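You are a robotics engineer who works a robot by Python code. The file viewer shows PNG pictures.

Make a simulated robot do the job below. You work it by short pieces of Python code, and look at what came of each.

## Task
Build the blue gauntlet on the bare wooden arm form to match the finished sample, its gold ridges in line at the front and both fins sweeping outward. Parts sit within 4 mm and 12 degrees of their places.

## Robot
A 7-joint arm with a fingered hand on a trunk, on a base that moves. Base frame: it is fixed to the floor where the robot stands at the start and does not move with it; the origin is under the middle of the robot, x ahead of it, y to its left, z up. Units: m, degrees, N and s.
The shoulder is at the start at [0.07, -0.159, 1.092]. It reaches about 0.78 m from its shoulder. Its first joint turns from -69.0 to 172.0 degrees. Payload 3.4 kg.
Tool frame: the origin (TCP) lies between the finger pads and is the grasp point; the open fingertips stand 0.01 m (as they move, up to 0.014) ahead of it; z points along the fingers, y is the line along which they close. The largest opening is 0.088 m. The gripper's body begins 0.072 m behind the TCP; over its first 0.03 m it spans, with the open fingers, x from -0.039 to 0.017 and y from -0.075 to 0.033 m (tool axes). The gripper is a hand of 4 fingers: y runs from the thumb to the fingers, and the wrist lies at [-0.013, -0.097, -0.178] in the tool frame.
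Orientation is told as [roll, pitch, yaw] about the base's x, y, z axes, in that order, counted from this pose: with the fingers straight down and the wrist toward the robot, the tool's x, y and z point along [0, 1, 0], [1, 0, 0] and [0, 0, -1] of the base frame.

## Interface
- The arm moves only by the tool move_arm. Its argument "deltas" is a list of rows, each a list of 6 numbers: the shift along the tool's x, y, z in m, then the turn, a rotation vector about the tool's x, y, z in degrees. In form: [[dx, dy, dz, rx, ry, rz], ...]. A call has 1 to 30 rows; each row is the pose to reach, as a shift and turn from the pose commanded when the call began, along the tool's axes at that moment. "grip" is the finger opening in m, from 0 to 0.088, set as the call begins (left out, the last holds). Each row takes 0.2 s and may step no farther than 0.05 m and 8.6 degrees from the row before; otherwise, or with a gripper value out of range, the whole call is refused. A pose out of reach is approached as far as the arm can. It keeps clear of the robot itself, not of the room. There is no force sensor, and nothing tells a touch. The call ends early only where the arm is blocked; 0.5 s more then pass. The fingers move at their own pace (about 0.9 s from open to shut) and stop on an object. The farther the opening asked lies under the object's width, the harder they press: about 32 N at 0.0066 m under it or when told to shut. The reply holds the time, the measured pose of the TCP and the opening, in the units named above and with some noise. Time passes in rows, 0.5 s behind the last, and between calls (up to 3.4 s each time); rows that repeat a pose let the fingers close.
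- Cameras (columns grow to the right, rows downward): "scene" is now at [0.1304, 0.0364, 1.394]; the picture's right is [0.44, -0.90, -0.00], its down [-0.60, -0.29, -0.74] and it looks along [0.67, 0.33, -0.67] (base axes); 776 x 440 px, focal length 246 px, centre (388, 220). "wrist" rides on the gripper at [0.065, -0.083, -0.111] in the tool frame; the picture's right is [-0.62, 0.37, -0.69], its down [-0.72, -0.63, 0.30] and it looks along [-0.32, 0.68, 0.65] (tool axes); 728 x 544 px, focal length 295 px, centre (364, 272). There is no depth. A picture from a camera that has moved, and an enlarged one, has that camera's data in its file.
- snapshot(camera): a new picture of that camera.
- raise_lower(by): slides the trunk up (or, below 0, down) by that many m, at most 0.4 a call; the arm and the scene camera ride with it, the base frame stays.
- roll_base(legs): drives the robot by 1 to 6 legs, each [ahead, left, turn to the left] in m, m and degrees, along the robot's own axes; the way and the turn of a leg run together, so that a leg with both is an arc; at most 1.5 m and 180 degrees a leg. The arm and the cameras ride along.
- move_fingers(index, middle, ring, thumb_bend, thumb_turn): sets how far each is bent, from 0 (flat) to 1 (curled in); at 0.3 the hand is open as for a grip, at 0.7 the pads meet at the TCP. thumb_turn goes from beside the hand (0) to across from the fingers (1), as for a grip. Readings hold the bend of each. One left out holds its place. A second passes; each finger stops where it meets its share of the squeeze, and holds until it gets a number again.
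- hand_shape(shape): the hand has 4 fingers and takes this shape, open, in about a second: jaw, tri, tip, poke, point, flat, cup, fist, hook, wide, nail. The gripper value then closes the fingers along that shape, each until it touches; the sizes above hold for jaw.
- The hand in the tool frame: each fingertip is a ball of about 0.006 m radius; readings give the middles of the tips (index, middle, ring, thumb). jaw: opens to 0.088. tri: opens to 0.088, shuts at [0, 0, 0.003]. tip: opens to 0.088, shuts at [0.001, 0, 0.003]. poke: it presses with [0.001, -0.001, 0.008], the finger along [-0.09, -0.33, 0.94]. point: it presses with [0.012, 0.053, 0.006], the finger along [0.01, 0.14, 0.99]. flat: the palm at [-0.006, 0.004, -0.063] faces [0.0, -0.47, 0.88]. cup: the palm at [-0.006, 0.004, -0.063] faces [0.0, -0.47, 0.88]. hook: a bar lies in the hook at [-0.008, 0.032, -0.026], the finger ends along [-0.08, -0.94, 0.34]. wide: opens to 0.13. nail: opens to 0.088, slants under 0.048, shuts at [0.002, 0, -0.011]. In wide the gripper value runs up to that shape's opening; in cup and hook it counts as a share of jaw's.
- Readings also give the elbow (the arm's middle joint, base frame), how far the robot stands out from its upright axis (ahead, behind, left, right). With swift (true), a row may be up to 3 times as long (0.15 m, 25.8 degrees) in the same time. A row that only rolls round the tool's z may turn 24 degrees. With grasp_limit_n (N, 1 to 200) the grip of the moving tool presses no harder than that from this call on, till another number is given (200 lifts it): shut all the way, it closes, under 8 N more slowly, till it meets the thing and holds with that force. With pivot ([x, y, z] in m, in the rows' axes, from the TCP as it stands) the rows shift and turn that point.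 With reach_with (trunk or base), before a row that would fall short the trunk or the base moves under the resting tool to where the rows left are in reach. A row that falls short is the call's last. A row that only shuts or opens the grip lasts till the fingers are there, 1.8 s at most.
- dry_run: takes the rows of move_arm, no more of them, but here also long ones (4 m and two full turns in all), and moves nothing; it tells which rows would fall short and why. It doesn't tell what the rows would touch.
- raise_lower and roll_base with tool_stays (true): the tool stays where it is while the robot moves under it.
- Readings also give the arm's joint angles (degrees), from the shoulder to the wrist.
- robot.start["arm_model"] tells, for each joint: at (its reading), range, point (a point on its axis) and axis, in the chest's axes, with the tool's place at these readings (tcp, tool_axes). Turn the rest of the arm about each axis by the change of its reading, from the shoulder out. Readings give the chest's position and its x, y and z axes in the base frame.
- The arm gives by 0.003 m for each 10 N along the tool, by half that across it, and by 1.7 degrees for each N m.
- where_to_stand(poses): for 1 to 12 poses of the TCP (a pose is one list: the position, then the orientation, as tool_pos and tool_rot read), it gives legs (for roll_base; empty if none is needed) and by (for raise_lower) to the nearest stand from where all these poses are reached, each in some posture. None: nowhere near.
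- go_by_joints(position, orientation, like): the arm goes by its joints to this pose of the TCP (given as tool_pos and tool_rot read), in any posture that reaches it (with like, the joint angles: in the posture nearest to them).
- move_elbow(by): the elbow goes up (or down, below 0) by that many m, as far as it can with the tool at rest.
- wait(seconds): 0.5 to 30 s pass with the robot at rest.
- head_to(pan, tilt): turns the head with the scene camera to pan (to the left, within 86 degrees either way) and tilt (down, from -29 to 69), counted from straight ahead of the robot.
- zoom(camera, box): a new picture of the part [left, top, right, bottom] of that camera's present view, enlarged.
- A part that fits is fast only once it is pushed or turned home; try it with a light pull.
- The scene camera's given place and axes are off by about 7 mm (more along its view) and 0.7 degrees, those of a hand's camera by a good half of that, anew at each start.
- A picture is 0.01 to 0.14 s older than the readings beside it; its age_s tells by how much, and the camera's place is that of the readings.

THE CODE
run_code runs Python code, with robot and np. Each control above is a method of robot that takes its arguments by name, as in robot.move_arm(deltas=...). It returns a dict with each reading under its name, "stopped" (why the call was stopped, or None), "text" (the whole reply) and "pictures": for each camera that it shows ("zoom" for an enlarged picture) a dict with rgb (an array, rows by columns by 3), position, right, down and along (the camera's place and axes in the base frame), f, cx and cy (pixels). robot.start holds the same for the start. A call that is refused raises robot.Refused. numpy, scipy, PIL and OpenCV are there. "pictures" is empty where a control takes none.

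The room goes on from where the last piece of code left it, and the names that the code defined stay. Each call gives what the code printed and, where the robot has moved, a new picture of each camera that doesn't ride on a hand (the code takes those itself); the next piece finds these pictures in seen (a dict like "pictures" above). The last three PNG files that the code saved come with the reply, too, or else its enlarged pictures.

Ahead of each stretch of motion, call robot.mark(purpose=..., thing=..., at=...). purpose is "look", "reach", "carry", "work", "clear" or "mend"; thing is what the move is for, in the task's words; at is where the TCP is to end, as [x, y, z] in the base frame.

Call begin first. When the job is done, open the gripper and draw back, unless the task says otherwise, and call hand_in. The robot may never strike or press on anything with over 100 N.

Request:
begin()

```text
The code runs in /workdir/runs/start0.
clock: 0.0
tool_pos: [0.3781, -0.4754, 1.0682]
tool_rot: [0.2, 0.1, -0.1]
opening: 0.0875
shape: jaw
bend: [0.3, 0.3, 0.3, 0.3, 0.97]
fingertips: [[0.0051, 0.0489, 0.0021], [-0.0089, 0.0498, 0.0025], [-0.0229, 0.0503, -0.0001], [0.0, -0.0494, 0.0003]]
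joint angles: [156.0, 102.9, 66.2, 97.6, -95.6, -95.3, -4.3]
elbow: [0.065, -0.4356, 1.0558]
trunk travel left (down, up): [-0.715, 0.125]
robot x, y, heading: [-0.0016, -0.0015, -0.0]
stands out: [0.442, 0.225, 0.222, 0.527]
chest position: [-0.0008, -0.0029, 1.0921]
chest axes: [[1.0, 0.0, 0.0001], [0.0, 1.0, 0.002], [-0.0001, -0.002, 1.0]]
head pan, tilt: [26.0, 42.2]
at 0 s; pictures: scene
```

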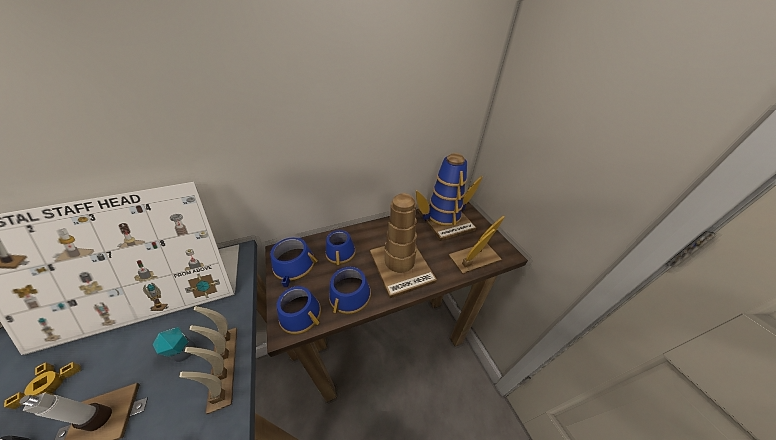

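```python
import json
print({k:v for k,v in robot.start.items() if k not in ('pictures',)})
from PIL import Image
def save(p,name):
    Image.fromarray(p['rgb']).save(name)
r=robot.zoom(camera='scene',box=[255,130,535,330]); 
p=r['pictures']['zoom']; print({k:v for k,v in p.items() if k!='rgb'},p['rgb'].shape); save(p,'z0.png')
r=robot.zoom(camera='scene',box=[395,140,525,280]); 
p=r['pictures']['zoom']; print({k:v for k,v in p.items() if k!='rgb'},p['rgb'].shape); save(p,'z1.png')
r=robot.zoom(camera='scene',box=[260,220,390,340]); 
p=r['pictures']['zoom']; print({k:v for k,v in p.items() if k!='rgb'},p['rgb'].shape); save(p,'z2.png')
```

```text
{'stopped': None, 'text': 'clock: 0.0\ntool_pos: [0.3781, -0.4754, 1.0682]\ntool_rot: [0.2, 0.1, -0.1]\nopening: 0.0875\nshape: jaw\nbend: [0.3, 0.3, 0.3, 0.3, 0.97]\nfingertips: [[0.0051, 0.0489, 0.0021], [-0.0089, 0.0498, 0.0025], [-0.0229, 0.0503, -0.0001], [0.0, -0.0494, 0.0003]]\njoint angles: [156.0, 102.9, 66.2, 97.6, -95.6, -95.3, -4.3]\nelbow: [0.065, -0.4356, 1.0558]\ntrunk travel left (down, up): [-0.715, 0.125]\nrobot x, y, heading: [-0.0016, -0.0015, -0.0]\nstands out: [0.442, 0.225, 0.222, 0.527]\nchest position: [-0.0008, -0.0029, 1.0921]\nchest axes: [[1.0, 0.0, 0.0001], [0.0, 1.0, 0.002], [-0.0001, -0.002, 1.0]]\nhead pan, tilt: [26.0, 42.2]', 'clock': 0.0, 'tool_pos': [0.3781, -0.4754, 1.0682], 'tool_rot': [0.2, 0.1, -0.1], 'opening': 0.0875, 'shape': 'jaw', 'bend': [0.3, 0.3, 0.3, 0.3, 0.97], 'fingertips': [[0.0051, 0.0489, 0.0021], [-0.0089, 0.0498, 0.0025], [-0.0229, 0.0503, -0.0001], [0.0, -0.0494, 0.0003]], 'joint angles': [156.0, 102.9, 66.2, 97.6, -95.6, -95.3, -4.3], 'elbow': [0.065, -0.4356, 1.0558], 'trunk travel left (down, up)': [-0.715, 0.125], 'robot x, y, heading': [-0.0016, -0.0015, -0.0], 'stands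 out': [0.442, 0.225, 0.222, 0.527], 'chest position': [-0.0008, -0.0029, 1.0921], 'chest axes': [[1.0, 0.0, 0.0001], [0.0, 1.0, 0.002], [-0.0001, -0.002, 1.0]], 'head pan, tilt': [26.0, 42.2], 'arm_model': {'at': [155.96, 102.91, 66.19, 97.61, -95.61, -95.28, -4.3], 'range': [[-66.0, 170.0], [-23.0, 147.0], [-147.0, 147.0], [2.0, 144.0], [-164.0, 164.0], [-115.0, 115.0], [-172.0, 172.0]], 'point': [[0.0701, -0.09, 0.0004], [0.0701, -0.1566, 0.0006], [0.0625, -0.2385, -0.0164], [0.0655, -0.4352, -0.0374], [0.1347, -0.4703, 0.0221], [0.2814, -0.4847, 0.1555], [0.3145, -0.4848, 0.1116]], 'axis': [[0.0, -1.0, 0.002], [0.9132, -0.0008, -0.4075], [-0.0911, -0.9751, -0.2021], [-0.6751, -0.0888, 0.7324], [0.7377, -0.0722, 0.6712], [-0.0593, -0.9973, -0.0422], [0.6018, -0.002, -0.7987]], 'slides': [False, False, False, False, False, False, False], 'tcp': [0.3782, -0.4726, -0.0223], 'tool_axes': [[-0.0005, 1.0, -0.0029], [1.0, 0.0005, -0.0001], [-0.0001, -0.0029, -1.0]]}}
{'position': array([0.1304, 0.0364, 1.394 ]), 'right': array([ 0.4377, -0.8991, -0.0017]), 'down': array([-0.6039, -0.2925, -0.7415]), 'along': array([ 0.6662,  0.3255, -0.671 ]), 'f': 541.3, 'cx': 372.6, 'cy': 198.0, 'age_s': 0.04} (440, 776, 3)
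{'position': array([0.1304, 0.0364, 1.394 ]), 'right': array([ 0.4377, -0.8991, -0.0017]), 'down': array([-0.6039, -0.2925, -0.7415]), 'along': array([ 0.6662,  0.3255, -0.671 ]), 'f': 773.2, 'cx': 161.7, 'cy': 251.4, 'age_s': 0.04} (440, 776, 3)
{'position': array([0.1304, 0.0364, 1.394 ]), 'right': array([ 0.4377, -0.8991, -0.0017]), 'down': array([-0.6039, -0.2925, -0.7415]), 'along': array([ 0.6662,  0.3255, -0.671 ]), 'f': 902.1, 'cx': 619.0, 'cy': -0.0, 'age_s': 0.04} (440, 776, 3)
at 0 s; pictures: z0.png, z1.png, z2.png
```

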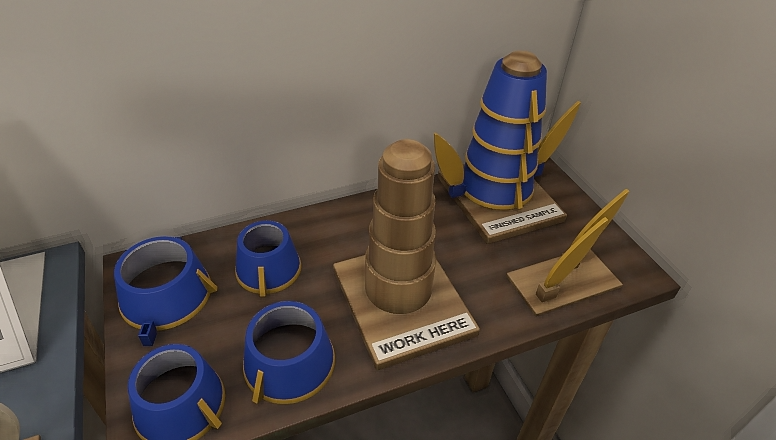

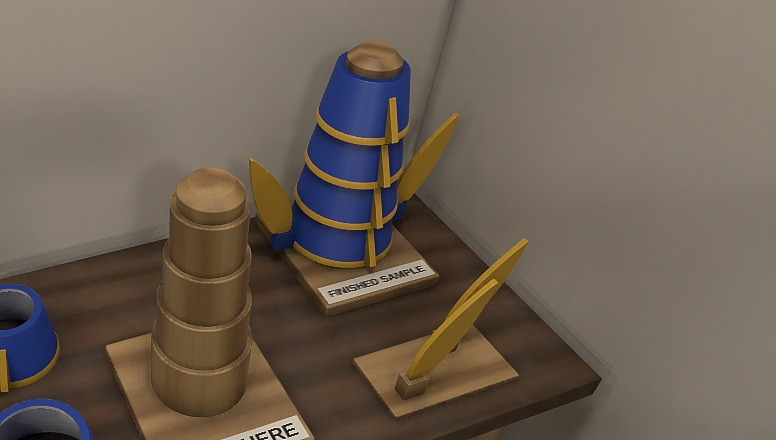

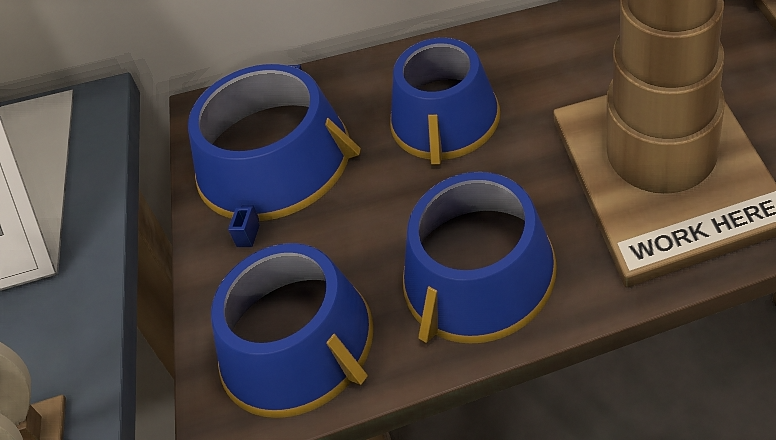

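```python
import pickle, cv2
PICS={}
def zm(box,name,cam='scene'):
    r=robot.zoom(camera=cam,box=box); p=r['pictures']['zoom']; PICS[name]=p; save(p,name+'.png'); 
    return p
def ray(p,u,v):
    d=np.array(p['along'])+np.array(p['right'])*(u-p['cx'])/p['f']+np.array(p['down'])*(v-p['cy'])/p['f']
    return np.array(p['position']),d/np.linalg.norm(d)
def onz(p,u,v,z):
    o,d=ray(p,u,v); return o+d*(z-o[2])/d[2]
def proj(p,X):
    X=np.atleast_2d(X)-np.array(p['position'])
    z=X@np.array(p['along'])
    return np.stack([p['cx']+p['f']*(X@np.array(p['right']))/z,p['cy']+p['f']*(X@np.array(p['down']))/z],-1)
zm([405,145,505,240],'a_sample')
zm([435,205,525,280],'a_fins')
zm([355,185,450,300],'a_form')
for k in PICS: print(k,PICS[k]['f'])
```

```text
a_sample 1139.5
a_fins 1443.3
a_form 941.3
at 0 s; pictures: a_sample.png, a_fins.png, a_form.png
```

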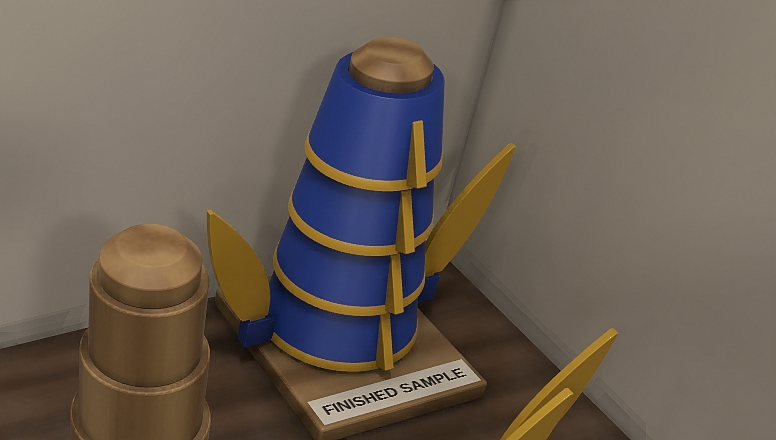

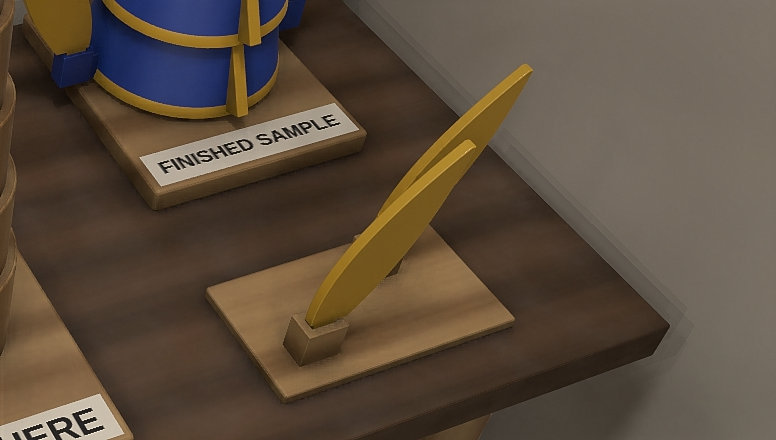

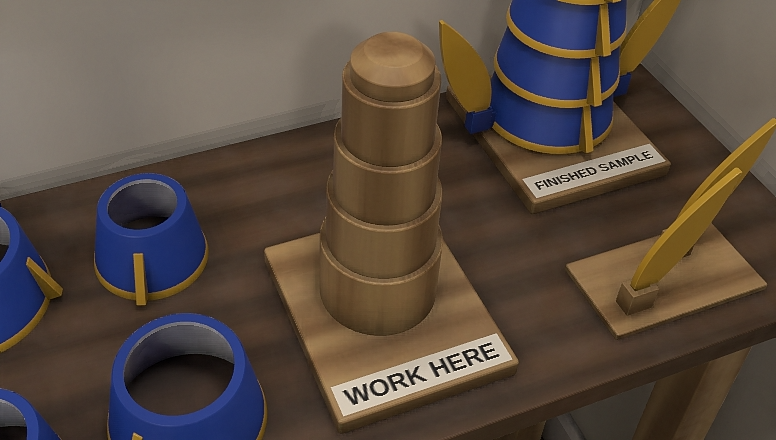

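```python
def snap(cam,name):
    r=robot.snapshot(camera=cam); p=r['pictures'][cam]; PICS[name]=p; save(p,name+'.png'); return p
p=snap('wrist','w0'); print({k:v for k,v in p.items() if k!='rgb'})
p=snap('scene','s0'); print({k:v for k,v in p.items() if k!='rgb'})
zm([255,290,545,440],'a_legs')
```

```text
{'position': array([ 0.2949, -0.4124,  1.1782]), 'right': array([ 0.3681, -0.621 ,  0.692 ]), 'down': array([-0.6304, -0.7138, -0.3052]), 'along': array([ 0.6834, -0.3239, -0.6542]), 'f': 295.3, 'cx': 364.0, 'cy': 272.0, 'age_s': 0.056}
{'position': array([0.1304, 0.0364, 1.394 ]), 'right': array([ 0.4377, -0.8991, -0.0017]), 'down': array([-0.6039, -0.2925, -0.7415]), 'along': array([ 0.6662,  0.3255, -0.671 ]), 'f': 246.0, 'cx': 388.0, 'cy': 220.0, 'age_s': 0.04}
at 0 s; pictures: w0.png, s0.png, a_legs.png
```

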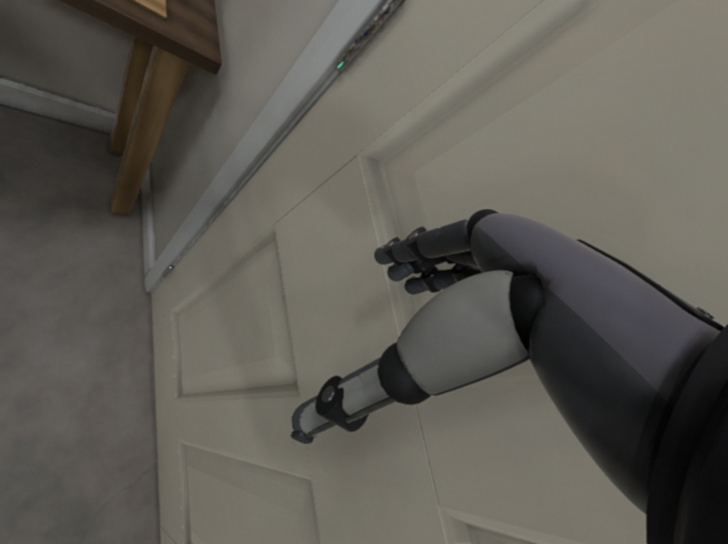

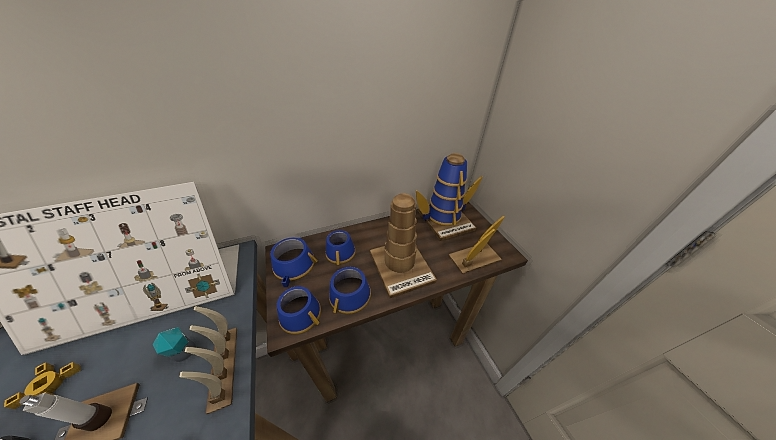

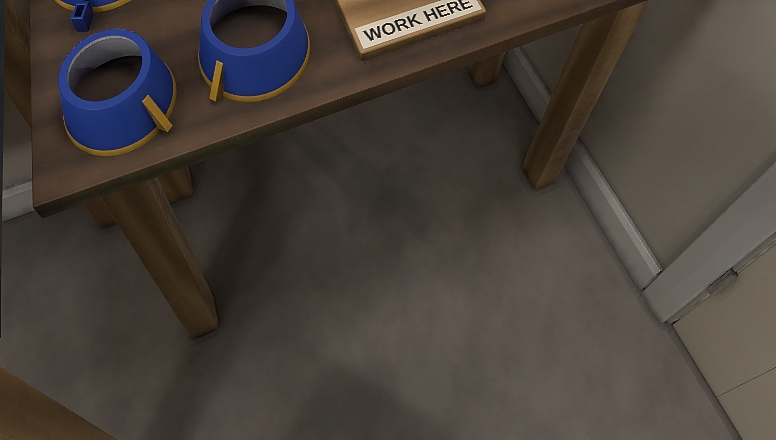

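```python
def tri(obs):
    A=np.zeros((3,3)); b=np.zeros(3); R=[]
    for p,u,v in obs:
        if isinstance(p,str): p=PICS[p]
        o,d=ray(p,u,v); M=np.eye(3)-np.outer(d,d); A+=M; b+=M@o; R.append((o,M))
    X=np.linalg.solve(A,b)
    return X,[float(np.linalg.norm(M@(X-o))) for o,M in R]
zm([120,0,260,100],'w0z',cam='wrist')
```

```text
at 0 s; pictures: w0z.png
```

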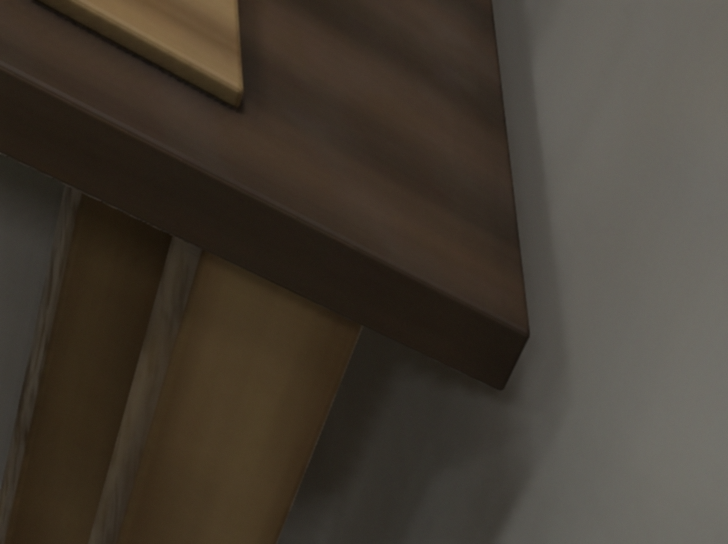

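```python
print(tri([('w0z',528,334),('a_fins',670,323)]))
print(tri([('w0z',504,389),('a_fins',653,355)]))
print(tri([('w0z',242,93),('a_fins',514,319)]))
print('leg', onz(PICS['a_legs'],537,190,0), onz(PICS['w0'],127,215,0), onz(PICS['a_legs'],193,339,0))
```

```text
(array([ 0.79888844, -0.15465443,  0.75699526]), [0.008380860289650563, 0.008380860289650374])
(array([ 0.79816121, -0.15525337,  0.73107322]), [0.00971681460383066, 0.00971681460383062])
(array([ 0.75723229, -0.07408672,  0.76384069]), [0.008540386121258924, 0.008540386121259062])
leg [ 0.7604311  -0.05936601  0.        ] [ 0.81674857 -0.09264988  0.        ] [0.25665784 0.41496432 0.        ]
at 0 s; pictures: none, as the robot has not moved
```

```python
zt=0.757
s=PICS['s0']
for n,(u,v) in dict(FL=(268,351),FR=(527,261),BL=(265,246),BR=(472,204),bluetableR=(256,241),bluetable2=(254,438)).items(): print(n,onz(s,u,v,zt).round(3))
for n,(u,v) in dict(wallfloor=(498,393),wallfloor2=(258,355),door=(505,400),door2=(535,438)).items(): print(n,onz(s,u,v,0).round(3))
f=PICS['a_form']
for n,(u,v) in dict(BL=(265,250),FL=(340,421),FR=(519,361)).items(): print('formbase',n,onz(f,u,v,zt+0.012).round(3))
f=PICS['a_fins']
for n,(u,v) in dict(BL=(206,290),FL=(284,398),FR=(514,319)).items(): print('finbase',n,onz(f,u,v,zt+0.006).round(3))
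zm([262,225,322,295],'a_r0'); zm([315,222,370,272],'a_r3'); zm([262,260,382,340],'a_r12')
```

```text
FL [0.209 0.4   0.757]
FR [ 0.781 -0.149  0.757]
BL [0.457 0.67  0.757]
BR [1.004 0.075 0.757]
bluetableR [0.46  0.716 0.757]
bluetable2 [0.079 0.303 0.757]
wallfloor [ 0.641 -0.293  0.   ]
wallfloor2 [0.264 0.865 0.   ]
door [ 0.627 -0.327  0.   ]
door2 [ 0.542 -0.458  0.   ]
formbase BL [0.59  0.327 0.769]
formbase FL [0.469 0.196 0.769]
formbase FR [0.577 0.093 0.769]
finbase BL [0.692 0.087 0.763]
finbase FL [0.638 0.03  0.763]
finbase FR [ 0.746 -0.072  0.763]
at 0 s; pictures: a_r0.png, a_r3.png, a_r12.png
```

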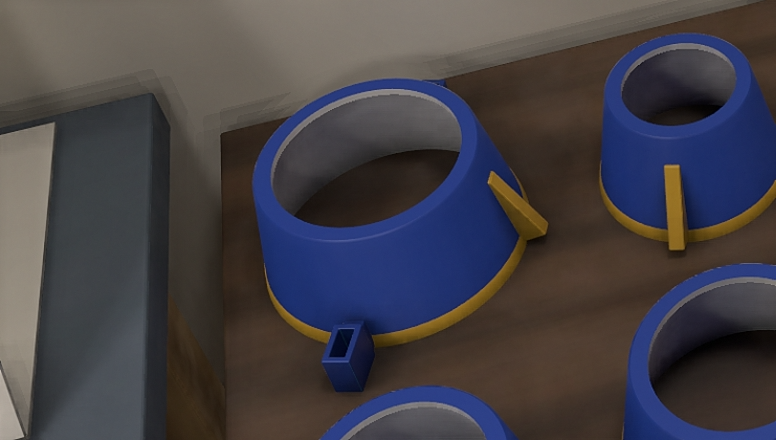

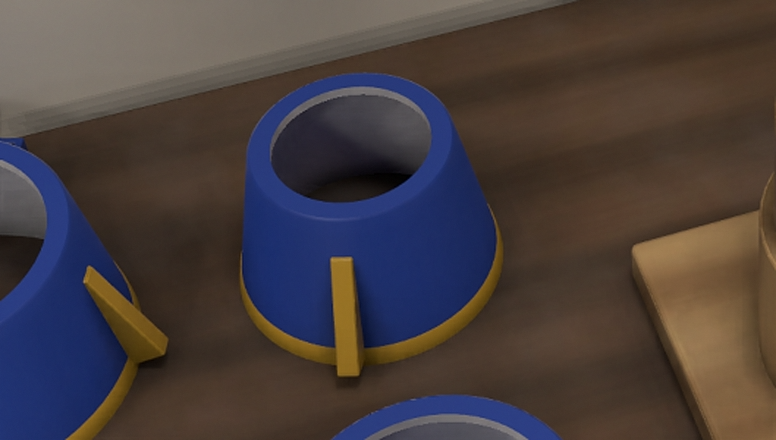

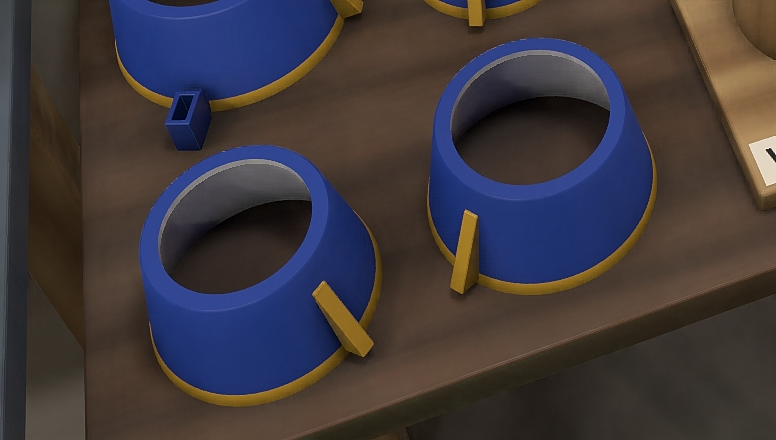

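```python
from scipy.optimize import least_squares
from scipy.ndimage import map_coordinates, gaussian_filter
def circ(c,r,z,a0=0,a1=360,n=90):
    a=np.radians(np.linspace(a0,a1,n)); return np.stack([c[0]+r*np.cos(a),c[1]+r*np.sin(a),np.full(n,z)],-1)
def draw(p,curves,name,pts=None,scale=1):
    im=p['rgb'].copy()
    if scale!=1: im=cv2.resize(im,None,fx=scale,fy=scale,interpolation=cv2.INTER_CUBIC)
    for c in curves:
        q=(proj(p,c))*scale+(scale-1)/2
        cv2.polylines(im,[np.round(q*16).astype(np.int32)],False,(255,40,40),1,cv2.LINE_AA,4)
    if pts is not None:
        for q in proj(p,pts): cv2.circle(im,tuple(np.round((q*scale+(scale-1)/2)*16).astype(int)),40,(0,255,0),1,cv2.LINE_AA,4)
    Image.fromarray(im).save(name+'.png')
def fitring(p,top_out,top_in,bot,zt):
    def res(x):
        cx,cy,h,ro,ri,rb=x; o=[]
        for pts,r,z in ((top_out,ro,zt+h),(top_in,ri,zt+h),(bot,rb,zt)):
            for u,v in pts:
                X=onz(p,u,v,z); o.append(np.hypot(X[0]-cx,X[1]-cy)-r)
        return o
    c=onz(p,*np.mean(top_out,0),zt+0.06)
    s=least_squares(res,[c[0],c[1],0.06,0.05,0.04,0.06]); return s.x,np.abs(s.fun).max()
R0=fitring(PICS['a_r0'],[(254,190),(300,110),(390,79),(450,92),(478,135),(440,205),(340,240),(275,225)],[(271,180),(310,115),(390,89),(445,103),(463,138),(425,198),(340,227),(288,213)],[(270,300),(300,332),(400,343),(450,326),(500,288),(524,250)],zt)
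R3=fitring(PICS['a_r3'],[(247,160),(280,100),(360,72),(425,88),(454,130),(420,194),(335,219),(270,200)],[(270,152),(300,106),(360,86),(410,98),(432,133),(400,183),(340,203),(290,188)],[(240,285),(265,335),(320,362),(400,359),(460,328),(503,255)],zt)
Ra=fitring(PICS['a_r12'],[(140,255),(175,178),(245,145),(300,160),(328,205),(300,270),(215,311),(160,295)],[(160,245),(190,183),(245,159),(292,170),(313,208),(285,262),(218,294),(175,280)],[(151,340),(180,388),(235,406),(300,391),(340,362),(381,275)],zt)
Rb=fitring(PICS['a_r12'],[(433,120),(465,62),(535,38),(595,55),(626,110),(600,170),(520,200),(460,180)],[(451,120),(478,68),(535,50),(585,65),(610,112),(585,162),(522,185),(472,165)],[(428,210),(445,255),(500,290),(560,290),(620,258),(657,175)],zt)
for n,R in zip('0 3 a b'.split(),(R0,R3,Ra,Rb)): print(n,R[0].round(4),round(R[1],4))
def rc(x,zt): return [circ(x[:2],x[3],zt+x[2]),circ(x[:2],x[4],zt+x[2]),circ(x[:2],x[5],zt)]
draw(PICS['a_r0'],rc(R0[0],zt)+rc(R3[0],zt),'o1'); draw(PICS['a_r12'],rc(Ra[0],zt)+rc(Rb[0],zt),'o2')
```

```text
0 [0.4445 0.5287 0.0641 0.0522 0.0447 0.0664] 0.0012
3 [0.5505 0.4193 0.0649 0.0371 0.0291 0.0503] 0.0008
a [0.319  0.3948 0.0651 0.0419 0.0341 0.0554] 0.0018
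b [0.4289 0.3045 0.0648 0.0473 0.0391 0.06  ] 0.0017
at 0 s; pictures: o1.png, o2.png
```

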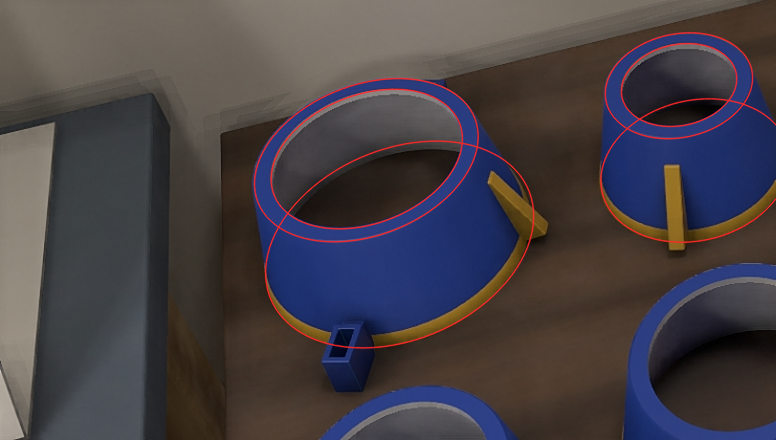

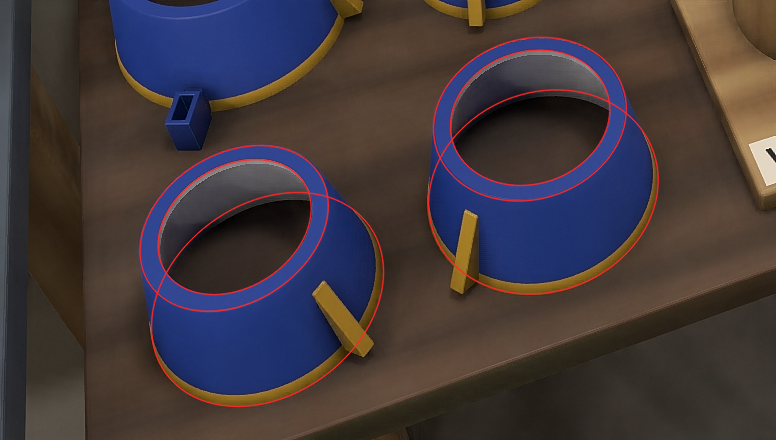

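```python
zm([380,188,425,235],'a_formtop'); zm([378,230,425,280],'a_formbot'); zm([410,185,490,237],'a_sambot')
```

```text
at 0 s; pictures: a_formtop.png, a_formbot.png, a_sambot.png
```

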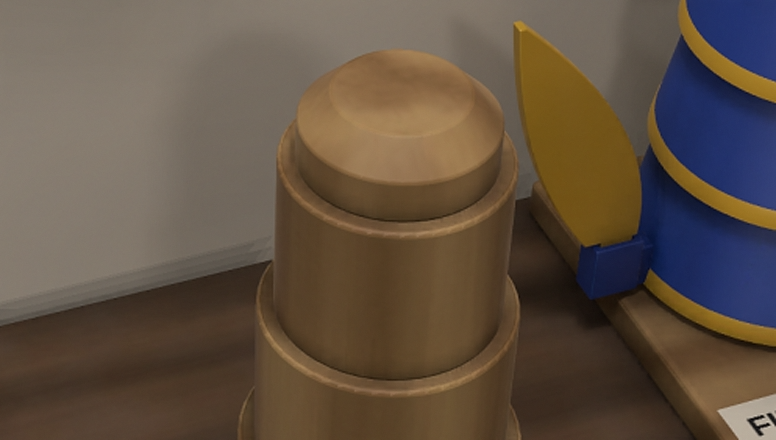

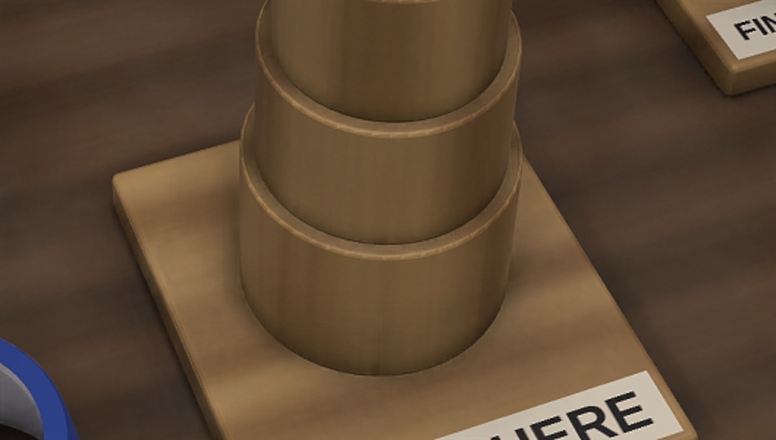

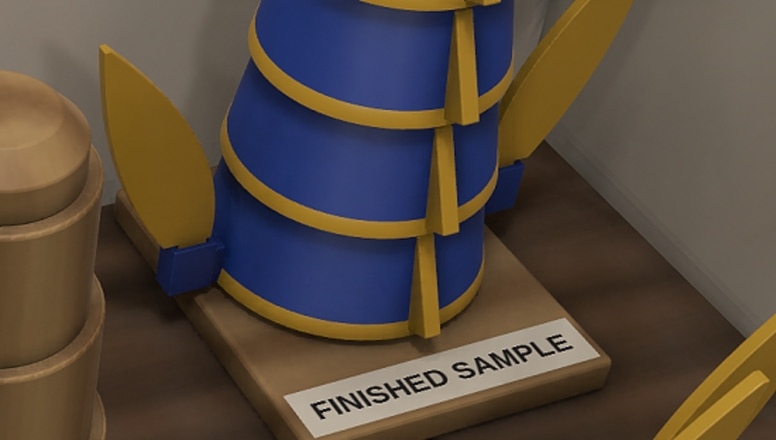

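```python
B=PICS['a_formbot']; T=PICS['a_formtop']
zb=zt+0.014
obs=[ # (pic, pts, r index, z index)
 (B,[(246,305),(275,344),(330,370),(385,376),(440,367),(485,337),(505,300)],0,None),
 (B,[(240,160),(262,208),(310,243),(385,260),(450,248),(500,213),(522,160)],0,0),
 (B,[(260,178),(290,214),(340,238),(390,244),(440,236),(490,205)],1,0),
 (B,[(256,35),(275,85),(320,120),(390,137),(450,126),(500,90),(521,42)],1,1),
 (B,[(275,60),(300,94),(345,116),(392,122),(440,114),(485,87)],2,1),
 (T,[(255,305),(275,350),(320,382),(390,397),(450,386),(500,352),(520,305)],2,2),
 (T,[(277,325),(300,353),(345,374),(390,380),(440,372),(485,346)],3,2),
 (T,[(276,160),(295,202),(340,228),(395,239),(450,229),(500,200),(518,160)],3,3),
 (T,[(297,172),(320,200),(360,217),(400,221),(450,212),(490,186)],4,3),
 (T,[(296,120),(315,157),(355,179),(400,185),(450,176),(490,150),(504,118)],4,4),
 (T,[(330,93),(350,124),(400,137),(450,125),(474,93),(450,60),(400,49),(355,60)],5,5)]
def res(x):
    c=x[:2]; r=x[2:8]; z=x[8:14]; o=[]
    for p,pts,ri,zi in obs:
        for u,v in pts:
            X=onz(p,u,v,zb if zi is None else zb+z[zi]); o.append(np.hypot(*(X[:2]-c))-r[ri])
    return o
s=least_squares(res,[0.59,0.22,.047,.042,.037,.032,.027,.018,.05,.1,.15,.2,.22,.23]); print(s.x.round(4),np.abs(s.fun).max())
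F0=s.x
f=PICS['a_form']
print('base thick', [ (onz(f,340,421,zt+h)[:2]-onz(f,342,432,zt)[:2]).round(4) for h in (0.01,0.012,0.014,0.016)])
for n,(u,v) in dict(BL=(265,250),FL=(340,421),FR=(519,361)).items(): print('formbase',n,onz(f,u,v,zb).round(3))
S=PICS['a_sambot']
def fitc(p,pts,z):
    P=np.array([onz(p,u,v,z)[:2] for u,v in pts]); 
    s=least_squares(lambda x:np.hypot(*(P-x[:2]).T)-x[2],[*P.mean(0),0.05]); return s.x
print('sample',fitc(S,[(220,282),(250,310),(300,332),(360,341),(400,339),(450,321),(478,293),(484,270)],zb))
print('ridge',onz(S,432,337,zb))
```

```text
[0.5934 0.2194 0.0488 0.0433 0.0385 0.0334 0.0278 0.0195 0.0652 0.1195
 0.173  0.2265 0.2396 0.2491] 0.0018671969919664966
base thick [array([0.0022, 0.0028]), array([0.0011, 0.0022]), array([0.    , 0.0017]), array([-0.0011,  0.0012])]
formbase BL [0.588 0.326 0.771]
formbase FL [0.468 0.196 0.771]
formbase FR [0.575 0.093 0.771]
sample [0.8753675  0.15673549 0.06406078]
ridge [0.83324693 0.10377244 0.771     ]
at 0 s; pictures: none, as the robot has not moved
```

```python
from scipy.spatial.transform import Rotation as Rot
AM=robot.start['arm_model']
q0=np.array(AM['at']); JP=np.array(AM['point']); JA=np.array(AM['axis']); JA/=np.linalg.norm(JA,axis=1)[:,None]; QR=np.array(AM['range'])
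TCP0=np.array(AM['tcp']); TA0=np.array(AM['tool_axes']).T
def fk(q,full=False):
    R=np.eye(3); t=np.zeros(3); pts=[]; axs=[]
    for i in range(7):
        pts.append(R@JP[i]+t); axs.append(R@JA[i])
        Ri=Rot.from_rotvec(JA[i]*np.radians(q[i]-q0[i])).as_matrix()
        t=R@(JP[i]-Ri@JP[i])+t; R=R@Ri
    if full: return R@TCP0+t,R@TA0,np.array(pts),np.array(axs)
    return R@TCP0+t,R@TA0
RREF=np.array([[0,1,0],[1,0,0],[0,0,-1]],float).T
def rpy2R(r): return Rot.from_euler('xyz',r,degrees=True).as_matrix()@RREF
def R2rpy(R): return Rot.from_matrix(R@RREF.T).as_euler('xyz',degrees=True)
TH=46.0
def Rz(a): return Rot.from_euler('z',a,degrees=True).as_matrix()
def uv(X): return Rz(-TH)@np.array(X,float)
def xy(U): return Rz(TH)@np.array(U,float)
def ang(a,c): return np.degrees(np.arctan2(a[1]-c[1],a[0]-c[0]))%360
for n,R,p,pt in (('R0',R0,'a_r0',(537,237)),('R3',R3,'a_r3',(349,376)),('Ra',Ra,'a_r12',(368,351)),('Rb',Rb,'a_r12',(457,291))):
    X=onz(PICS[p],*pt,zt); print(n,uv([*R[0][:2],0]).round(3),'ridge',ang(X,R[0]).round(1),np.hypot(*(X[:2]-R[0][:2])).round(4))
X=onz(PICS['a_r0'],348,392,zt); print('socket',ang(X,R0[0]),np.hypot(*(X[:2]-R0[0][:2])))
print('sample ridge',ang([0.8332,0.1038],[0.8754,0.1567]))
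print('form',uv([*F0[:2],0]))
A=PICS['a_fins']
for pt in [(301,367),(341,351),(284,344)]: print(uv(onz(A,*pt,zt+0.006)).round(4))
for pt in [(398,272)]: print(uv(onz(A,*pt,zt+0.006)).round(4))
print(np.linalg.norm(JP[3]-JP[1]),np.linalg.norm(JP[5]-JP[3]), TA0.T@(JP[5]-TCP0), TA0.T@JA[6])
for qq in ([0,0,0,0,0,0,0],[90,0,0,0,0,0,0],[90,0,0,90,0,0,0]):
    a=fk(np.array(qq,float),True); print(qq,a[2][[1,3,5]].round(3),a[0].round(3))
```

```text
R0 [0.689 0.048 0.   ] ridge 296.2 0.0699
R3 [ 0.684 -0.105  0.   ] ridge 204.7 0.0554
Ra [0.506 0.045 0.   ] ridge 267.8 0.0627
Rb [ 0.517 -0.097  0.   ] ridge 174.3 0.069
socket 206.37015654533664 0.09109553368292213
sample ridge 231.41953041596642
form [ 0.57004585 -0.27447897  0.        ]
[ 0.4789 -0.4581  0.763 ]
[ 0.4806 -0.4844  0.763 ]
[ 0.4953 -0.458   0.763 ]
[ 0.5171 -0.5474  0.763 ]
0.2812172114220607 0.2937234583753909 [-0.01256722 -0.09682383 -0.17775523] [1.53293184e-05 6.01852109e-01 7.98610111e-01]
[0, 0, 0, 0, 0, 0, 0] [[ 0.07  -0.157  0.   ]
 [ 0.042 -0.157 -0.279]
 [ 0.07  -0.158 -0.572]] [ 0.04  -0.146 -0.772]
[90, 0, 0, 0, 0, 0, 0] [[ 0.07  -0.157  0.001]
 [ 0.35  -0.157 -0.028]
 [ 0.642 -0.157  0.   ]] [ 0.842 -0.144 -0.029]
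[90, 0, 0, 90, 0, 0, 0] [[ 0.07  -0.157  0.001]
 [ 0.35  -0.157 -0.028]
 [ 0.378 -0.157 -0.32 ]] [ 0.349 -0.145 -0.521]
at 0 s; pictures: none, as the robot has not moved
```

```python
def onu(p,uu,vv,u0):
    o,d=ray(p,uu,vv); o=uv(o); d=uv(d); return o+d*(u0-o[0])/d[0]
def rect_u(p,u0,v0,v1,z0,z1,res=0.0004):
    vs=np.arange(v0,v1,-res); zs=np.arange(z1,z0,-res); V,Z=np.meshgrid(vs,zs)
    X=np.stack([np.full(V.size,u0),V.ravel(),Z.ravel()],-1)@Rz(TH).T
    q=proj(p,X).astype(np.float32)
    return cv2.remap(p['rgb'],q[:,0].reshape(V.shape),q[:,1].reshape(V.shape),cv2.INTER_CUBIC)
A=PICS['a_fins']
print('near tip',onu(A,474,146,0.485).round(3),'base',onu(A,322,323,0.485).round(3))
print('far tip',onu(A,531,68,0.523).round(3))
print('sample c',uv([0.8754,0.1567,0]))
Sm=PICS['a_sample']
print('sample tips',onu(Sm,209,211,0.718).round(3),onu(Sm,514,146,0.718).round(3))
i1=rect_u(A,0.485,-0.42,-0.60,0.75,0.92); i2=rect_u(A,0.523,-0.46,-0.64,0.75,0.92)
Image.fromarray(np.hstack([i1,i2])).save('o1.png')
Image.fromarray(rect_u(Sm,0.718,-0.36,-0.68,0.75,1.04)).save('o2.png')
```

```text
near tip [ 0.485 -0.527  0.9  ] base [ 0.485 -0.469  0.789]
far tip [ 0.523 -0.592  0.9  ]
sample c [ 0.72082448 -0.52085709  0.        ]
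sample tips [ 0.718 -0.388  0.916] [ 0.718 -0.649  0.914]
at 0 s; pictures: o1.png, o2.png
```

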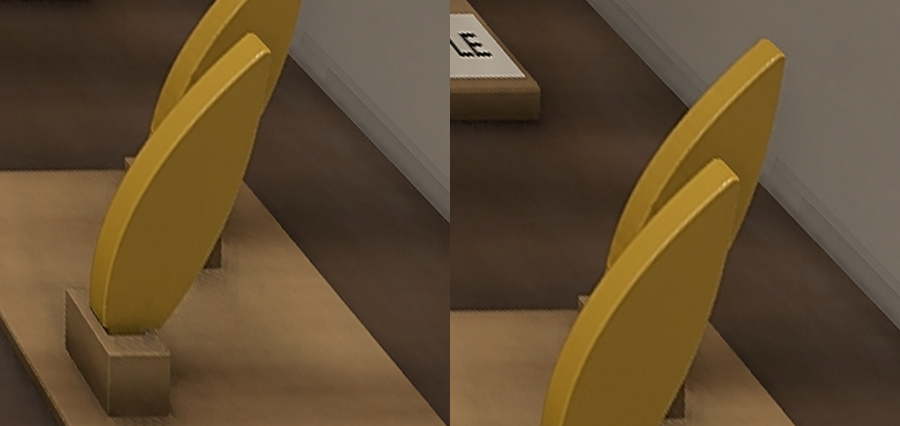

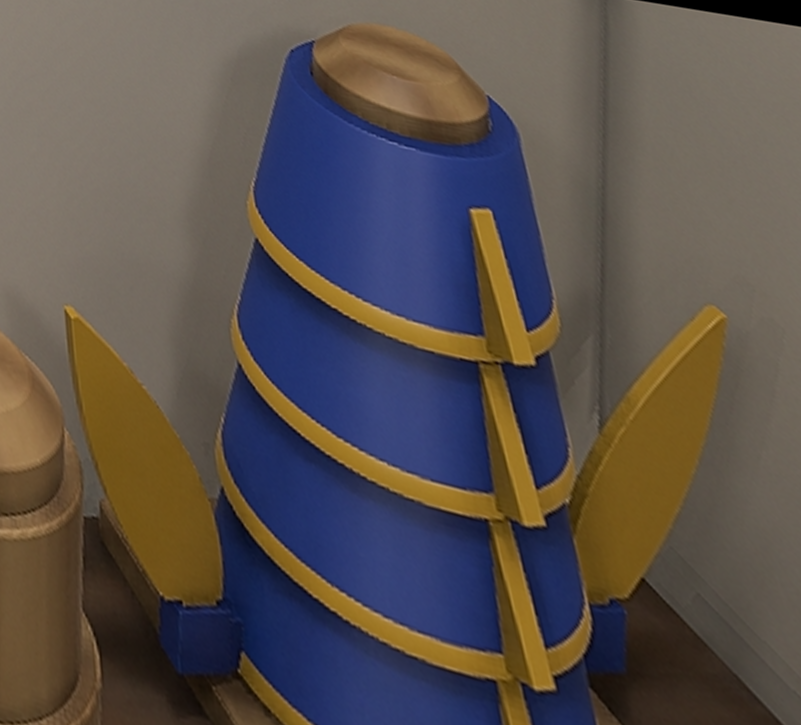

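```python
LOG=[]
def st(r,keys=('clock','tool_pos','tool_rot','opening','joint angles','elbow','robot x, y, heading','chest position','stopped')):
    global last
    last=r; LOG.append({k:v for k,v in r.items() if k not in('pictures','text')})
    print('; '.join(f'{k}: {r.get(k)}' for k in keys))
robot.mark(purpose='look',thing='floor beside the work table',at=[0.378,-0.475,1.068])
r=robot.head_to(pan=46,tilt=66); st(r); print(r['text'])
p=snap('scene','s1'); print({k:v for k,v in p.items() if k!='rgb'})
```

```text
clock: 1.3; tool_pos: [0.3785, -0.4752, 1.0685]; tool_rot: [0.2, 0.1, -0.1]; opening: 0.0875; joint angles: [156.0, 102.8, 66.1, 97.5, -95.5, -95.2, -4.2]; elbow: [0.0675, -0.436, 1.0527]; robot x, y, heading: [-0.0016, -0.0015, -0.0]; chest position: [-0.0008, -0.0028, 1.0921]; stopped: None
clock: 1.3
tool_pos: [0.3785, -0.4752, 1.0685]
tool_rot: [0.2, 0.1, -0.1]
opening: 0.0875
shape: jaw
bend: [0.3, 0.3, 0.3, 0.3, 0.97]
fingertips: [[0.0051, 0.0489, 0.0021], [-0.0089, 0.0498, 0.0025], [-0.0229, 0.0503, -0.0001], [0.0, -0.0494, 0.0003]]
joint angles: [156.0, 102.8, 66.1, 97.5, -95.5, -95.2, -4.2]
elbow: [0.0675, -0.436, 1.0527]
trunk travel left (down, up): [-0.715, 0.125]
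robot x, y, heading: [-0.0016, -0.0015, -0.0]
stands out: [0.442, 0.225, 0.222, 0.527]
chest position: [-0.0008, -0.0028, 1.0921]
chest axes: [[1.0, 0.0, 0.0001], [0.0, 1.0, 0.002], [-0.0001, -0.002, 1.0]]
head pan, tilt: [46.0, 65.9]
{'position': array([0.0936, 0.0425, 1.362 ]), 'right': array([ 0.7192, -0.6948, -0.0013]), 'down': array([-0.6344, -0.6559, -0.4092]), 'along': array([ 0.2835,  0.2951, -0.9125]), 'f': 246.0, 'cx': 388.0, 'cy': 220.0, 'age_s': 0.049}
at 1 s; pictures: scene, s1.png
```

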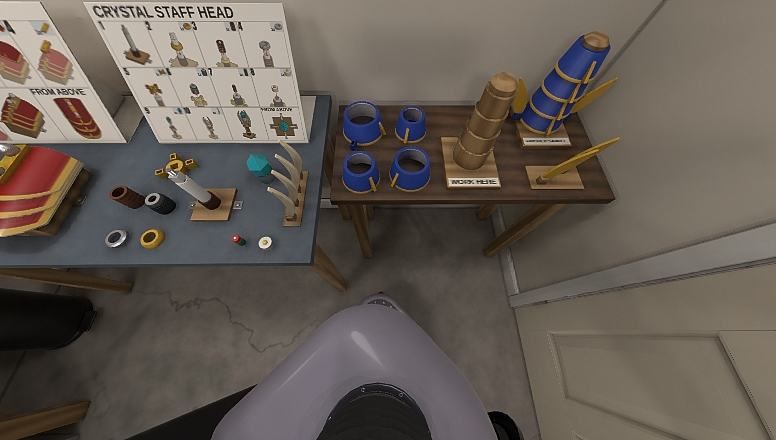

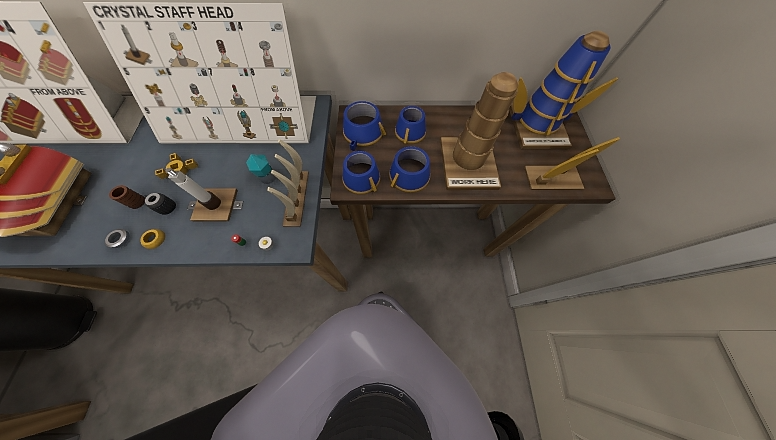

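```python
s1=PICS['s1']
for n,(u,v,z) in dict(bluecorner=(313,264,0.8),bluecorner76=(313,264,0.76),blueback=(331,95,0.8),blueback76=(331,95,0.76),blueleg=(345,291,0),FL=(331,200,zt),FR=(615,200,zt),BL=(339,105,zt),legL=(367,258,0),legR=(490,256,0),wall=(511,296,0),door1=(516,308,0),door2=(535,435,0),bodycorner=(380,293,0.2),bodyc2=(380,303,1.15)).items(): print(n,uv(onz(s1,u,v,z)).round(3))
def Rside(phi,th,roll=0):
    p,t=np.radians([phi,th]); z=np.array([np.cos(p)*np.cos(t),np.sin(p)*np.cos(t),-np.sin(t)]); y=np.array([np.sin(p),-np.cos(p),0]); x=np.cross(y,z)
    return np.stack([x,y,z],1)@Rz(roll)   # in table frame
def ik(P,R,qi,w=0.002,qref=None):
    qref=qi if qref is None else qref
    def res(q):
        p,r=fk(q); return np.concatenate([(p-P)*10,Rot.from_matrix(r@R.T).as_rotvec(),w*np.radians(q-qref)])
    s=least_squares(res,np.clip(qi,QR[:,0]+1e-3,QR[:,1]-1e-3),bounds=(QR[:,0],QR[:,1]),xtol=1e-6,ftol=1e-6,max_nfev=60)
    return s.x,np.linalg.norm(s.fun[:6])
def tochest(P,R,stand):
    u0,v0,h,z=stand; M=Rz(-h); return M@(np.array(P)-[u0,v0,z]),M@R
def fromchest(X,stand):
    u0,v0,h,z=stand; return np.array(X)@Rz(h).T+[u0,v0,z]
WR=np.array([-0.0126,-0.0968,-0.1778])
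# analytic-ish scan: all solutions over the elbow swivel
def sols(P,R,stand,n=12,seed=0):
    Pc,Rc=tochest(P,R,stand); rng=np.random.default_rng(seed); out=[]
    for i in range(n):
        qi=q0 if i==0 else QR[:,0]+rng.random(7)*(QR[:,1]-QR[:,0])
        q,e=ik(Pc,Rc,qi,w=0.0005)
        if e<0.003: out.append(q)
    return out
import time; t=time.time()
stand=(0.12,-0.12,0,1.15)
q=q0
for n,P,R in [('R0pick',[0.689,0.048,0.81],Rside(60,35)),('R0up',[0.689,0.048,1.0],Rside(50,35)),('R0top',[0.57,-0.274,1.09],Rside(-10,35)),('R0place',[0.57,-0.274,0.825],Rside(-10,35)),('Rb',[0.517,-0.097,0.81],Rside(0,35)),('Rbtop',[0.57,-0.274,1.09],Rside(52,35)),('Rbpl',[0.57,-0.274,.88],Rside(52,35)),('Ra',[0.506,0.045,0.81],Rside(60,35)),('R3',[0.684,-0.105,0.81],Rside(30,35))]:
    q,e=ik(*tochest(P,R,stand),q); a=fk(q,True); print(n,q.round(0),round(e,4),'elbow',fromchest(a[2][3],stand).round(2),'wrist',fromchest(a[2][5],stand).round(2))
print(time.time()-t)
```

```text
bluecorner [0.236 0.137 0.8  ]
bluecorner76 [0.246 0.149 0.76 ]
blueback [0.792 0.148 0.8  ]
blueback76 [0.842 0.161 0.76 ]
blueleg [0.288 0.195 0.   ]
FL [0.428 0.122 0.757]
FR [ 0.428 -0.671  0.757]
BL [0.797 0.13  0.757]
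legL [0.47  0.083 0.   ]
legR [ 0.481 -0.617  0.   ]
wall [ 0.262 -0.691 -0.   ]
door1 [ 0.202 -0.705  0.   ]
door2 [-0.321 -0.676  0.   ]
bodycorner [0.251 0.    0.2  ]
bodyc2 [ 0.116 -0.031  1.15 ]
R0pick [80.  0. 52. 77.  6. 53.  7.] 0.0001 elbow [ 0.46 -0.25  1.09] wrist [ 0.53 -0.04  0.9 ]
R0up [102.   5.  67.  95.  33.  70.  -7.] 0.0 elbow [ 0.47 -0.28  1.2 ] wrist [ 0.52 -0.01  1.09]
R0top [140.  29.  50. 134.  76. 104.  28.] 0.0001 elbow [ 0.37 -0.39  1.33] wrist [ 0.44 -0.15  1.18]
R0place [ 98.   9.  31. 113.  54.  96.  58.] 0.0 elbow [ 0.47 -0.31  1.16] wrist [ 0.44 -0.15  0.92]
Rb [ 85. -14.  44. 100.  60. 108.  56.] 0.0 elbow [ 0.45 -0.19  1.11] wrist [ 0.36 -0.    0.9 ]
Rbtop [170.  94.  21. 144.  52.  56. -60.] 0.0622 elbow [ 0.21 -0.56  1.14] wrist [ 0.41 -0.34  1.19]
Rbpl [159. 129.  -8. 133.   4.  40. -68.] 0.0 elbow [ 0.15 -0.49  0.98] wrist [ 0.4  -0.33  0.97]
Ra [170. 147. -52. 122. -41.  25. -49.] 0.9191 elbow [ 0.16 -0.41  0.9 ] wrist [ 0.33 -0.17  0.87]
R3 [170. 147. -29. 115. -33.  26. -42.] 1.2426 elbow [ 0.17 -0.42  0.91] wrist [ 0.41 -0.25  0.87]
1.3973524570465088
at 1 s; pictures: none, as the robot has not moved
```

```python
def rodr(a,t):
    K=np.array([[0,-a[2],a[1]],[a[2],0,-a[0]],[-a[1],a[0],0]]); return np.eye(3)+np.sin(t)*K+(1-np.cos(t))*K@K
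def fk(q,full=False):
    R=np.eye(3); t=np.zeros(3); pts=[]; axs=[]
    for i in range(7):
        pts.append(R@JP[i]+t); axs.append(R@JA[i])
        Ri=rodr(JA[i],np.radians(q[i]-q0[i]))
        t=R@(JP[i]-Ri@JP[i])+t; R=R@Ri
    if full: return R@TCP0+t,R@TA0,np.array(pts),np.array(axs)
    return R@TCP0+t,R@TA0
def wrap(a): return (a+180)%360-180
# closed form for the ideal S-R-S chain
Z=fk(np.zeros(7),True); SH=Z[2][1]; EL0=Z[2][3]-SH; WR0=Z[2][5]-SH; AX=Z[3]; RT0=Z[1]
print(AX.round(2))
q4s=np.linspace(0,150,301); d4=np.array([np.linalg.norm(EL0+rodr(AX[3],np.radians(a))@(WR0-EL0)) for a in q4s])
def frame(a,b):
    a=a/np.linalg.norm(a); b=b-a*(a@b); b/=np.linalg.norm(b); return np.stack([a,b,np.cross(a,b)],1)
def dav(R,axes):
    return Rot.from_matrix(R).as_davenport(axes,'intrinsic',degrees=True)
AXr=np.round(AX)
def ikall(P,R,sw=np.arange(-180,180,10)):
    W=P+R@WR-SH; d=np.linalg.norm(W); i0=np.argmax(d4)
    if d>d4[i0] or d<d4[-1]: return []
    q4=np.interp(-d,-d4[i0:],q4s[i0:]); R4=rodr(AX[3],np.radians(q4)); W0=EL0+R4@(WR0-EL0)
    Fa=frame(W0,EL0); Fb=frame(W,np.array([0,0,1.])); out=[]
    for s in sw:  # swivel: 0 = elbow up, positive = toward the right
        Rs=Fb@rodr(np.array([1.,0,0]),np.radians(s))@Fa.T
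        a=dav(Rs,AXr[:3]); b=dav((Rs@R4).T@R@RT0.T,AXr[4:])
        best=None
        for a_ in (a,wrap(np.array([a[0]+180,180-a[1],a[2]+180]))):
            for k,b_ in enumerate((b,wrap(np.array([b[0]+180,-b[1],b[2]+180])))):
                q=np.array([*a_,q4,*b_]); m=np.minimum(q-QR[:,0],QR[:,1]-q).min()
                if m>-3: out.append((s,q,m,SH+Rs@EL0))
    return out
o=ikall(TCP0,TA0)
for s,q,m,e in o[::2]: print(s,q.round(0),round(m),e.round(2),np.linalg.norm(fk(q)[0]-TCP0).round(4))
```

```text
[[ 0. -1.  0.]
 [-1.  0.  0.]
 [-0. -0. -1.]
 [-0.  1. -0.]
 [-0. -0. -1.]
 [-0. -1.  0.]
 [-0. -0. -1.]]
-90 [ 104.    5. -108.   98.  -68.  111.   85.] 4 [ 0.34 -0.21  0.07] 0.0002
-80 [ 111.    3. -102.   98.  -76.  104.   83.] 11 [ 0.33 -0.2   0.11] 0.0001
-70 [119.   2. -96.  98. -83.  97.  82.] 18 [ 0.31 -0.19  0.14] 0.0001
-60 [126.   1. -90.  98. -89.  90.  81.] 24 [ 0.29 -0.19  0.17] 0.0001
-50 [134.   2. -84.  98. -96.  83.  81.] 25 [ 0.27 -0.19  0.19] 0.0002
-40 [ 142.    3.  -78.   98. -103.   75.   83.] 26 [ 0.25 -0.2   0.21] 0.0003
-30 [ 149.    5.  -72.   98. -111.   68.   85.] 21 [ 0.22 -0.21  0.23] 0.0004
-20 [ 156.    8.  -66.   98. -119.   62.   88.] 14 [ 0.19 -0.22  0.25] 0.0006
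-10 [ 163.   11.  -61.   98. -128.   55.   93.] 7 [ 0.16 -0.24  0.25] 0.0007
0 [ 170.   15.  -56.   98. -139.   50.  100.] 0 [ 0.13 -0.25  0.26] 0.0008
30 [  9. 150. 136.  98.   0. -42. -52.] -3 [ 0.05 -0.31  0.23] 0.0008
40 [ 15. 144. 139.  98. -14. -43. -41.] 3 [ 0.04 -0.34  0.21] 0.0009
50 [ 21. 138. 142.  98. -28. -46. -31.] 5 [ 0.02 -0.36  0.19] 0.0009
60 [ 28. 132. 144.  98. -40. -50. -23.] 3 [ 0.01 -0.38  0.17] 0.001
70 [ 35. 126. 145.  98. -51. -55. -16.] 2 [ 0.   -0.39  0.14] 0.001
80 [ 43. 120. 144.  98. -60. -61. -12.] 3 [ 0.   -0.41  0.11] 0.0011
90 [ 53. 114. 141.  98. -69. -68.  -8.] 6 [ 0.01 -0.42  0.07] 0.0011
100 [ 68. 108. 134.  98. -76. -75.  -6.] 13 [ 0.02 -0.43  0.04] 0.0011
120 [-54.  79. -90.  98. -90. -90.  -4.] 12 [ 0.05 -0.44 -0.02] 0.0012
130 [ -19.   77. -118.   98.  -97.  -97.   -4.] 18 [ 0.07 -0.43 -0.04] 0.0012
140 [   5.   72. -134.   98.   76.  104.  174.] -2 [ 0.1  -0.43 -0.06] 0.0013
150 [  19.   66. -141.   98.   69.  111.  172.] 0 [ 0.12 -0.42 -0.08] 0.0012
160 [  30.   60. -144.   98.   60.  118.  168.] -3 [ 0.15 -0.41 -0.1 ] 0.0012
at 1 s; pictures: none, as the robot has not moved
```

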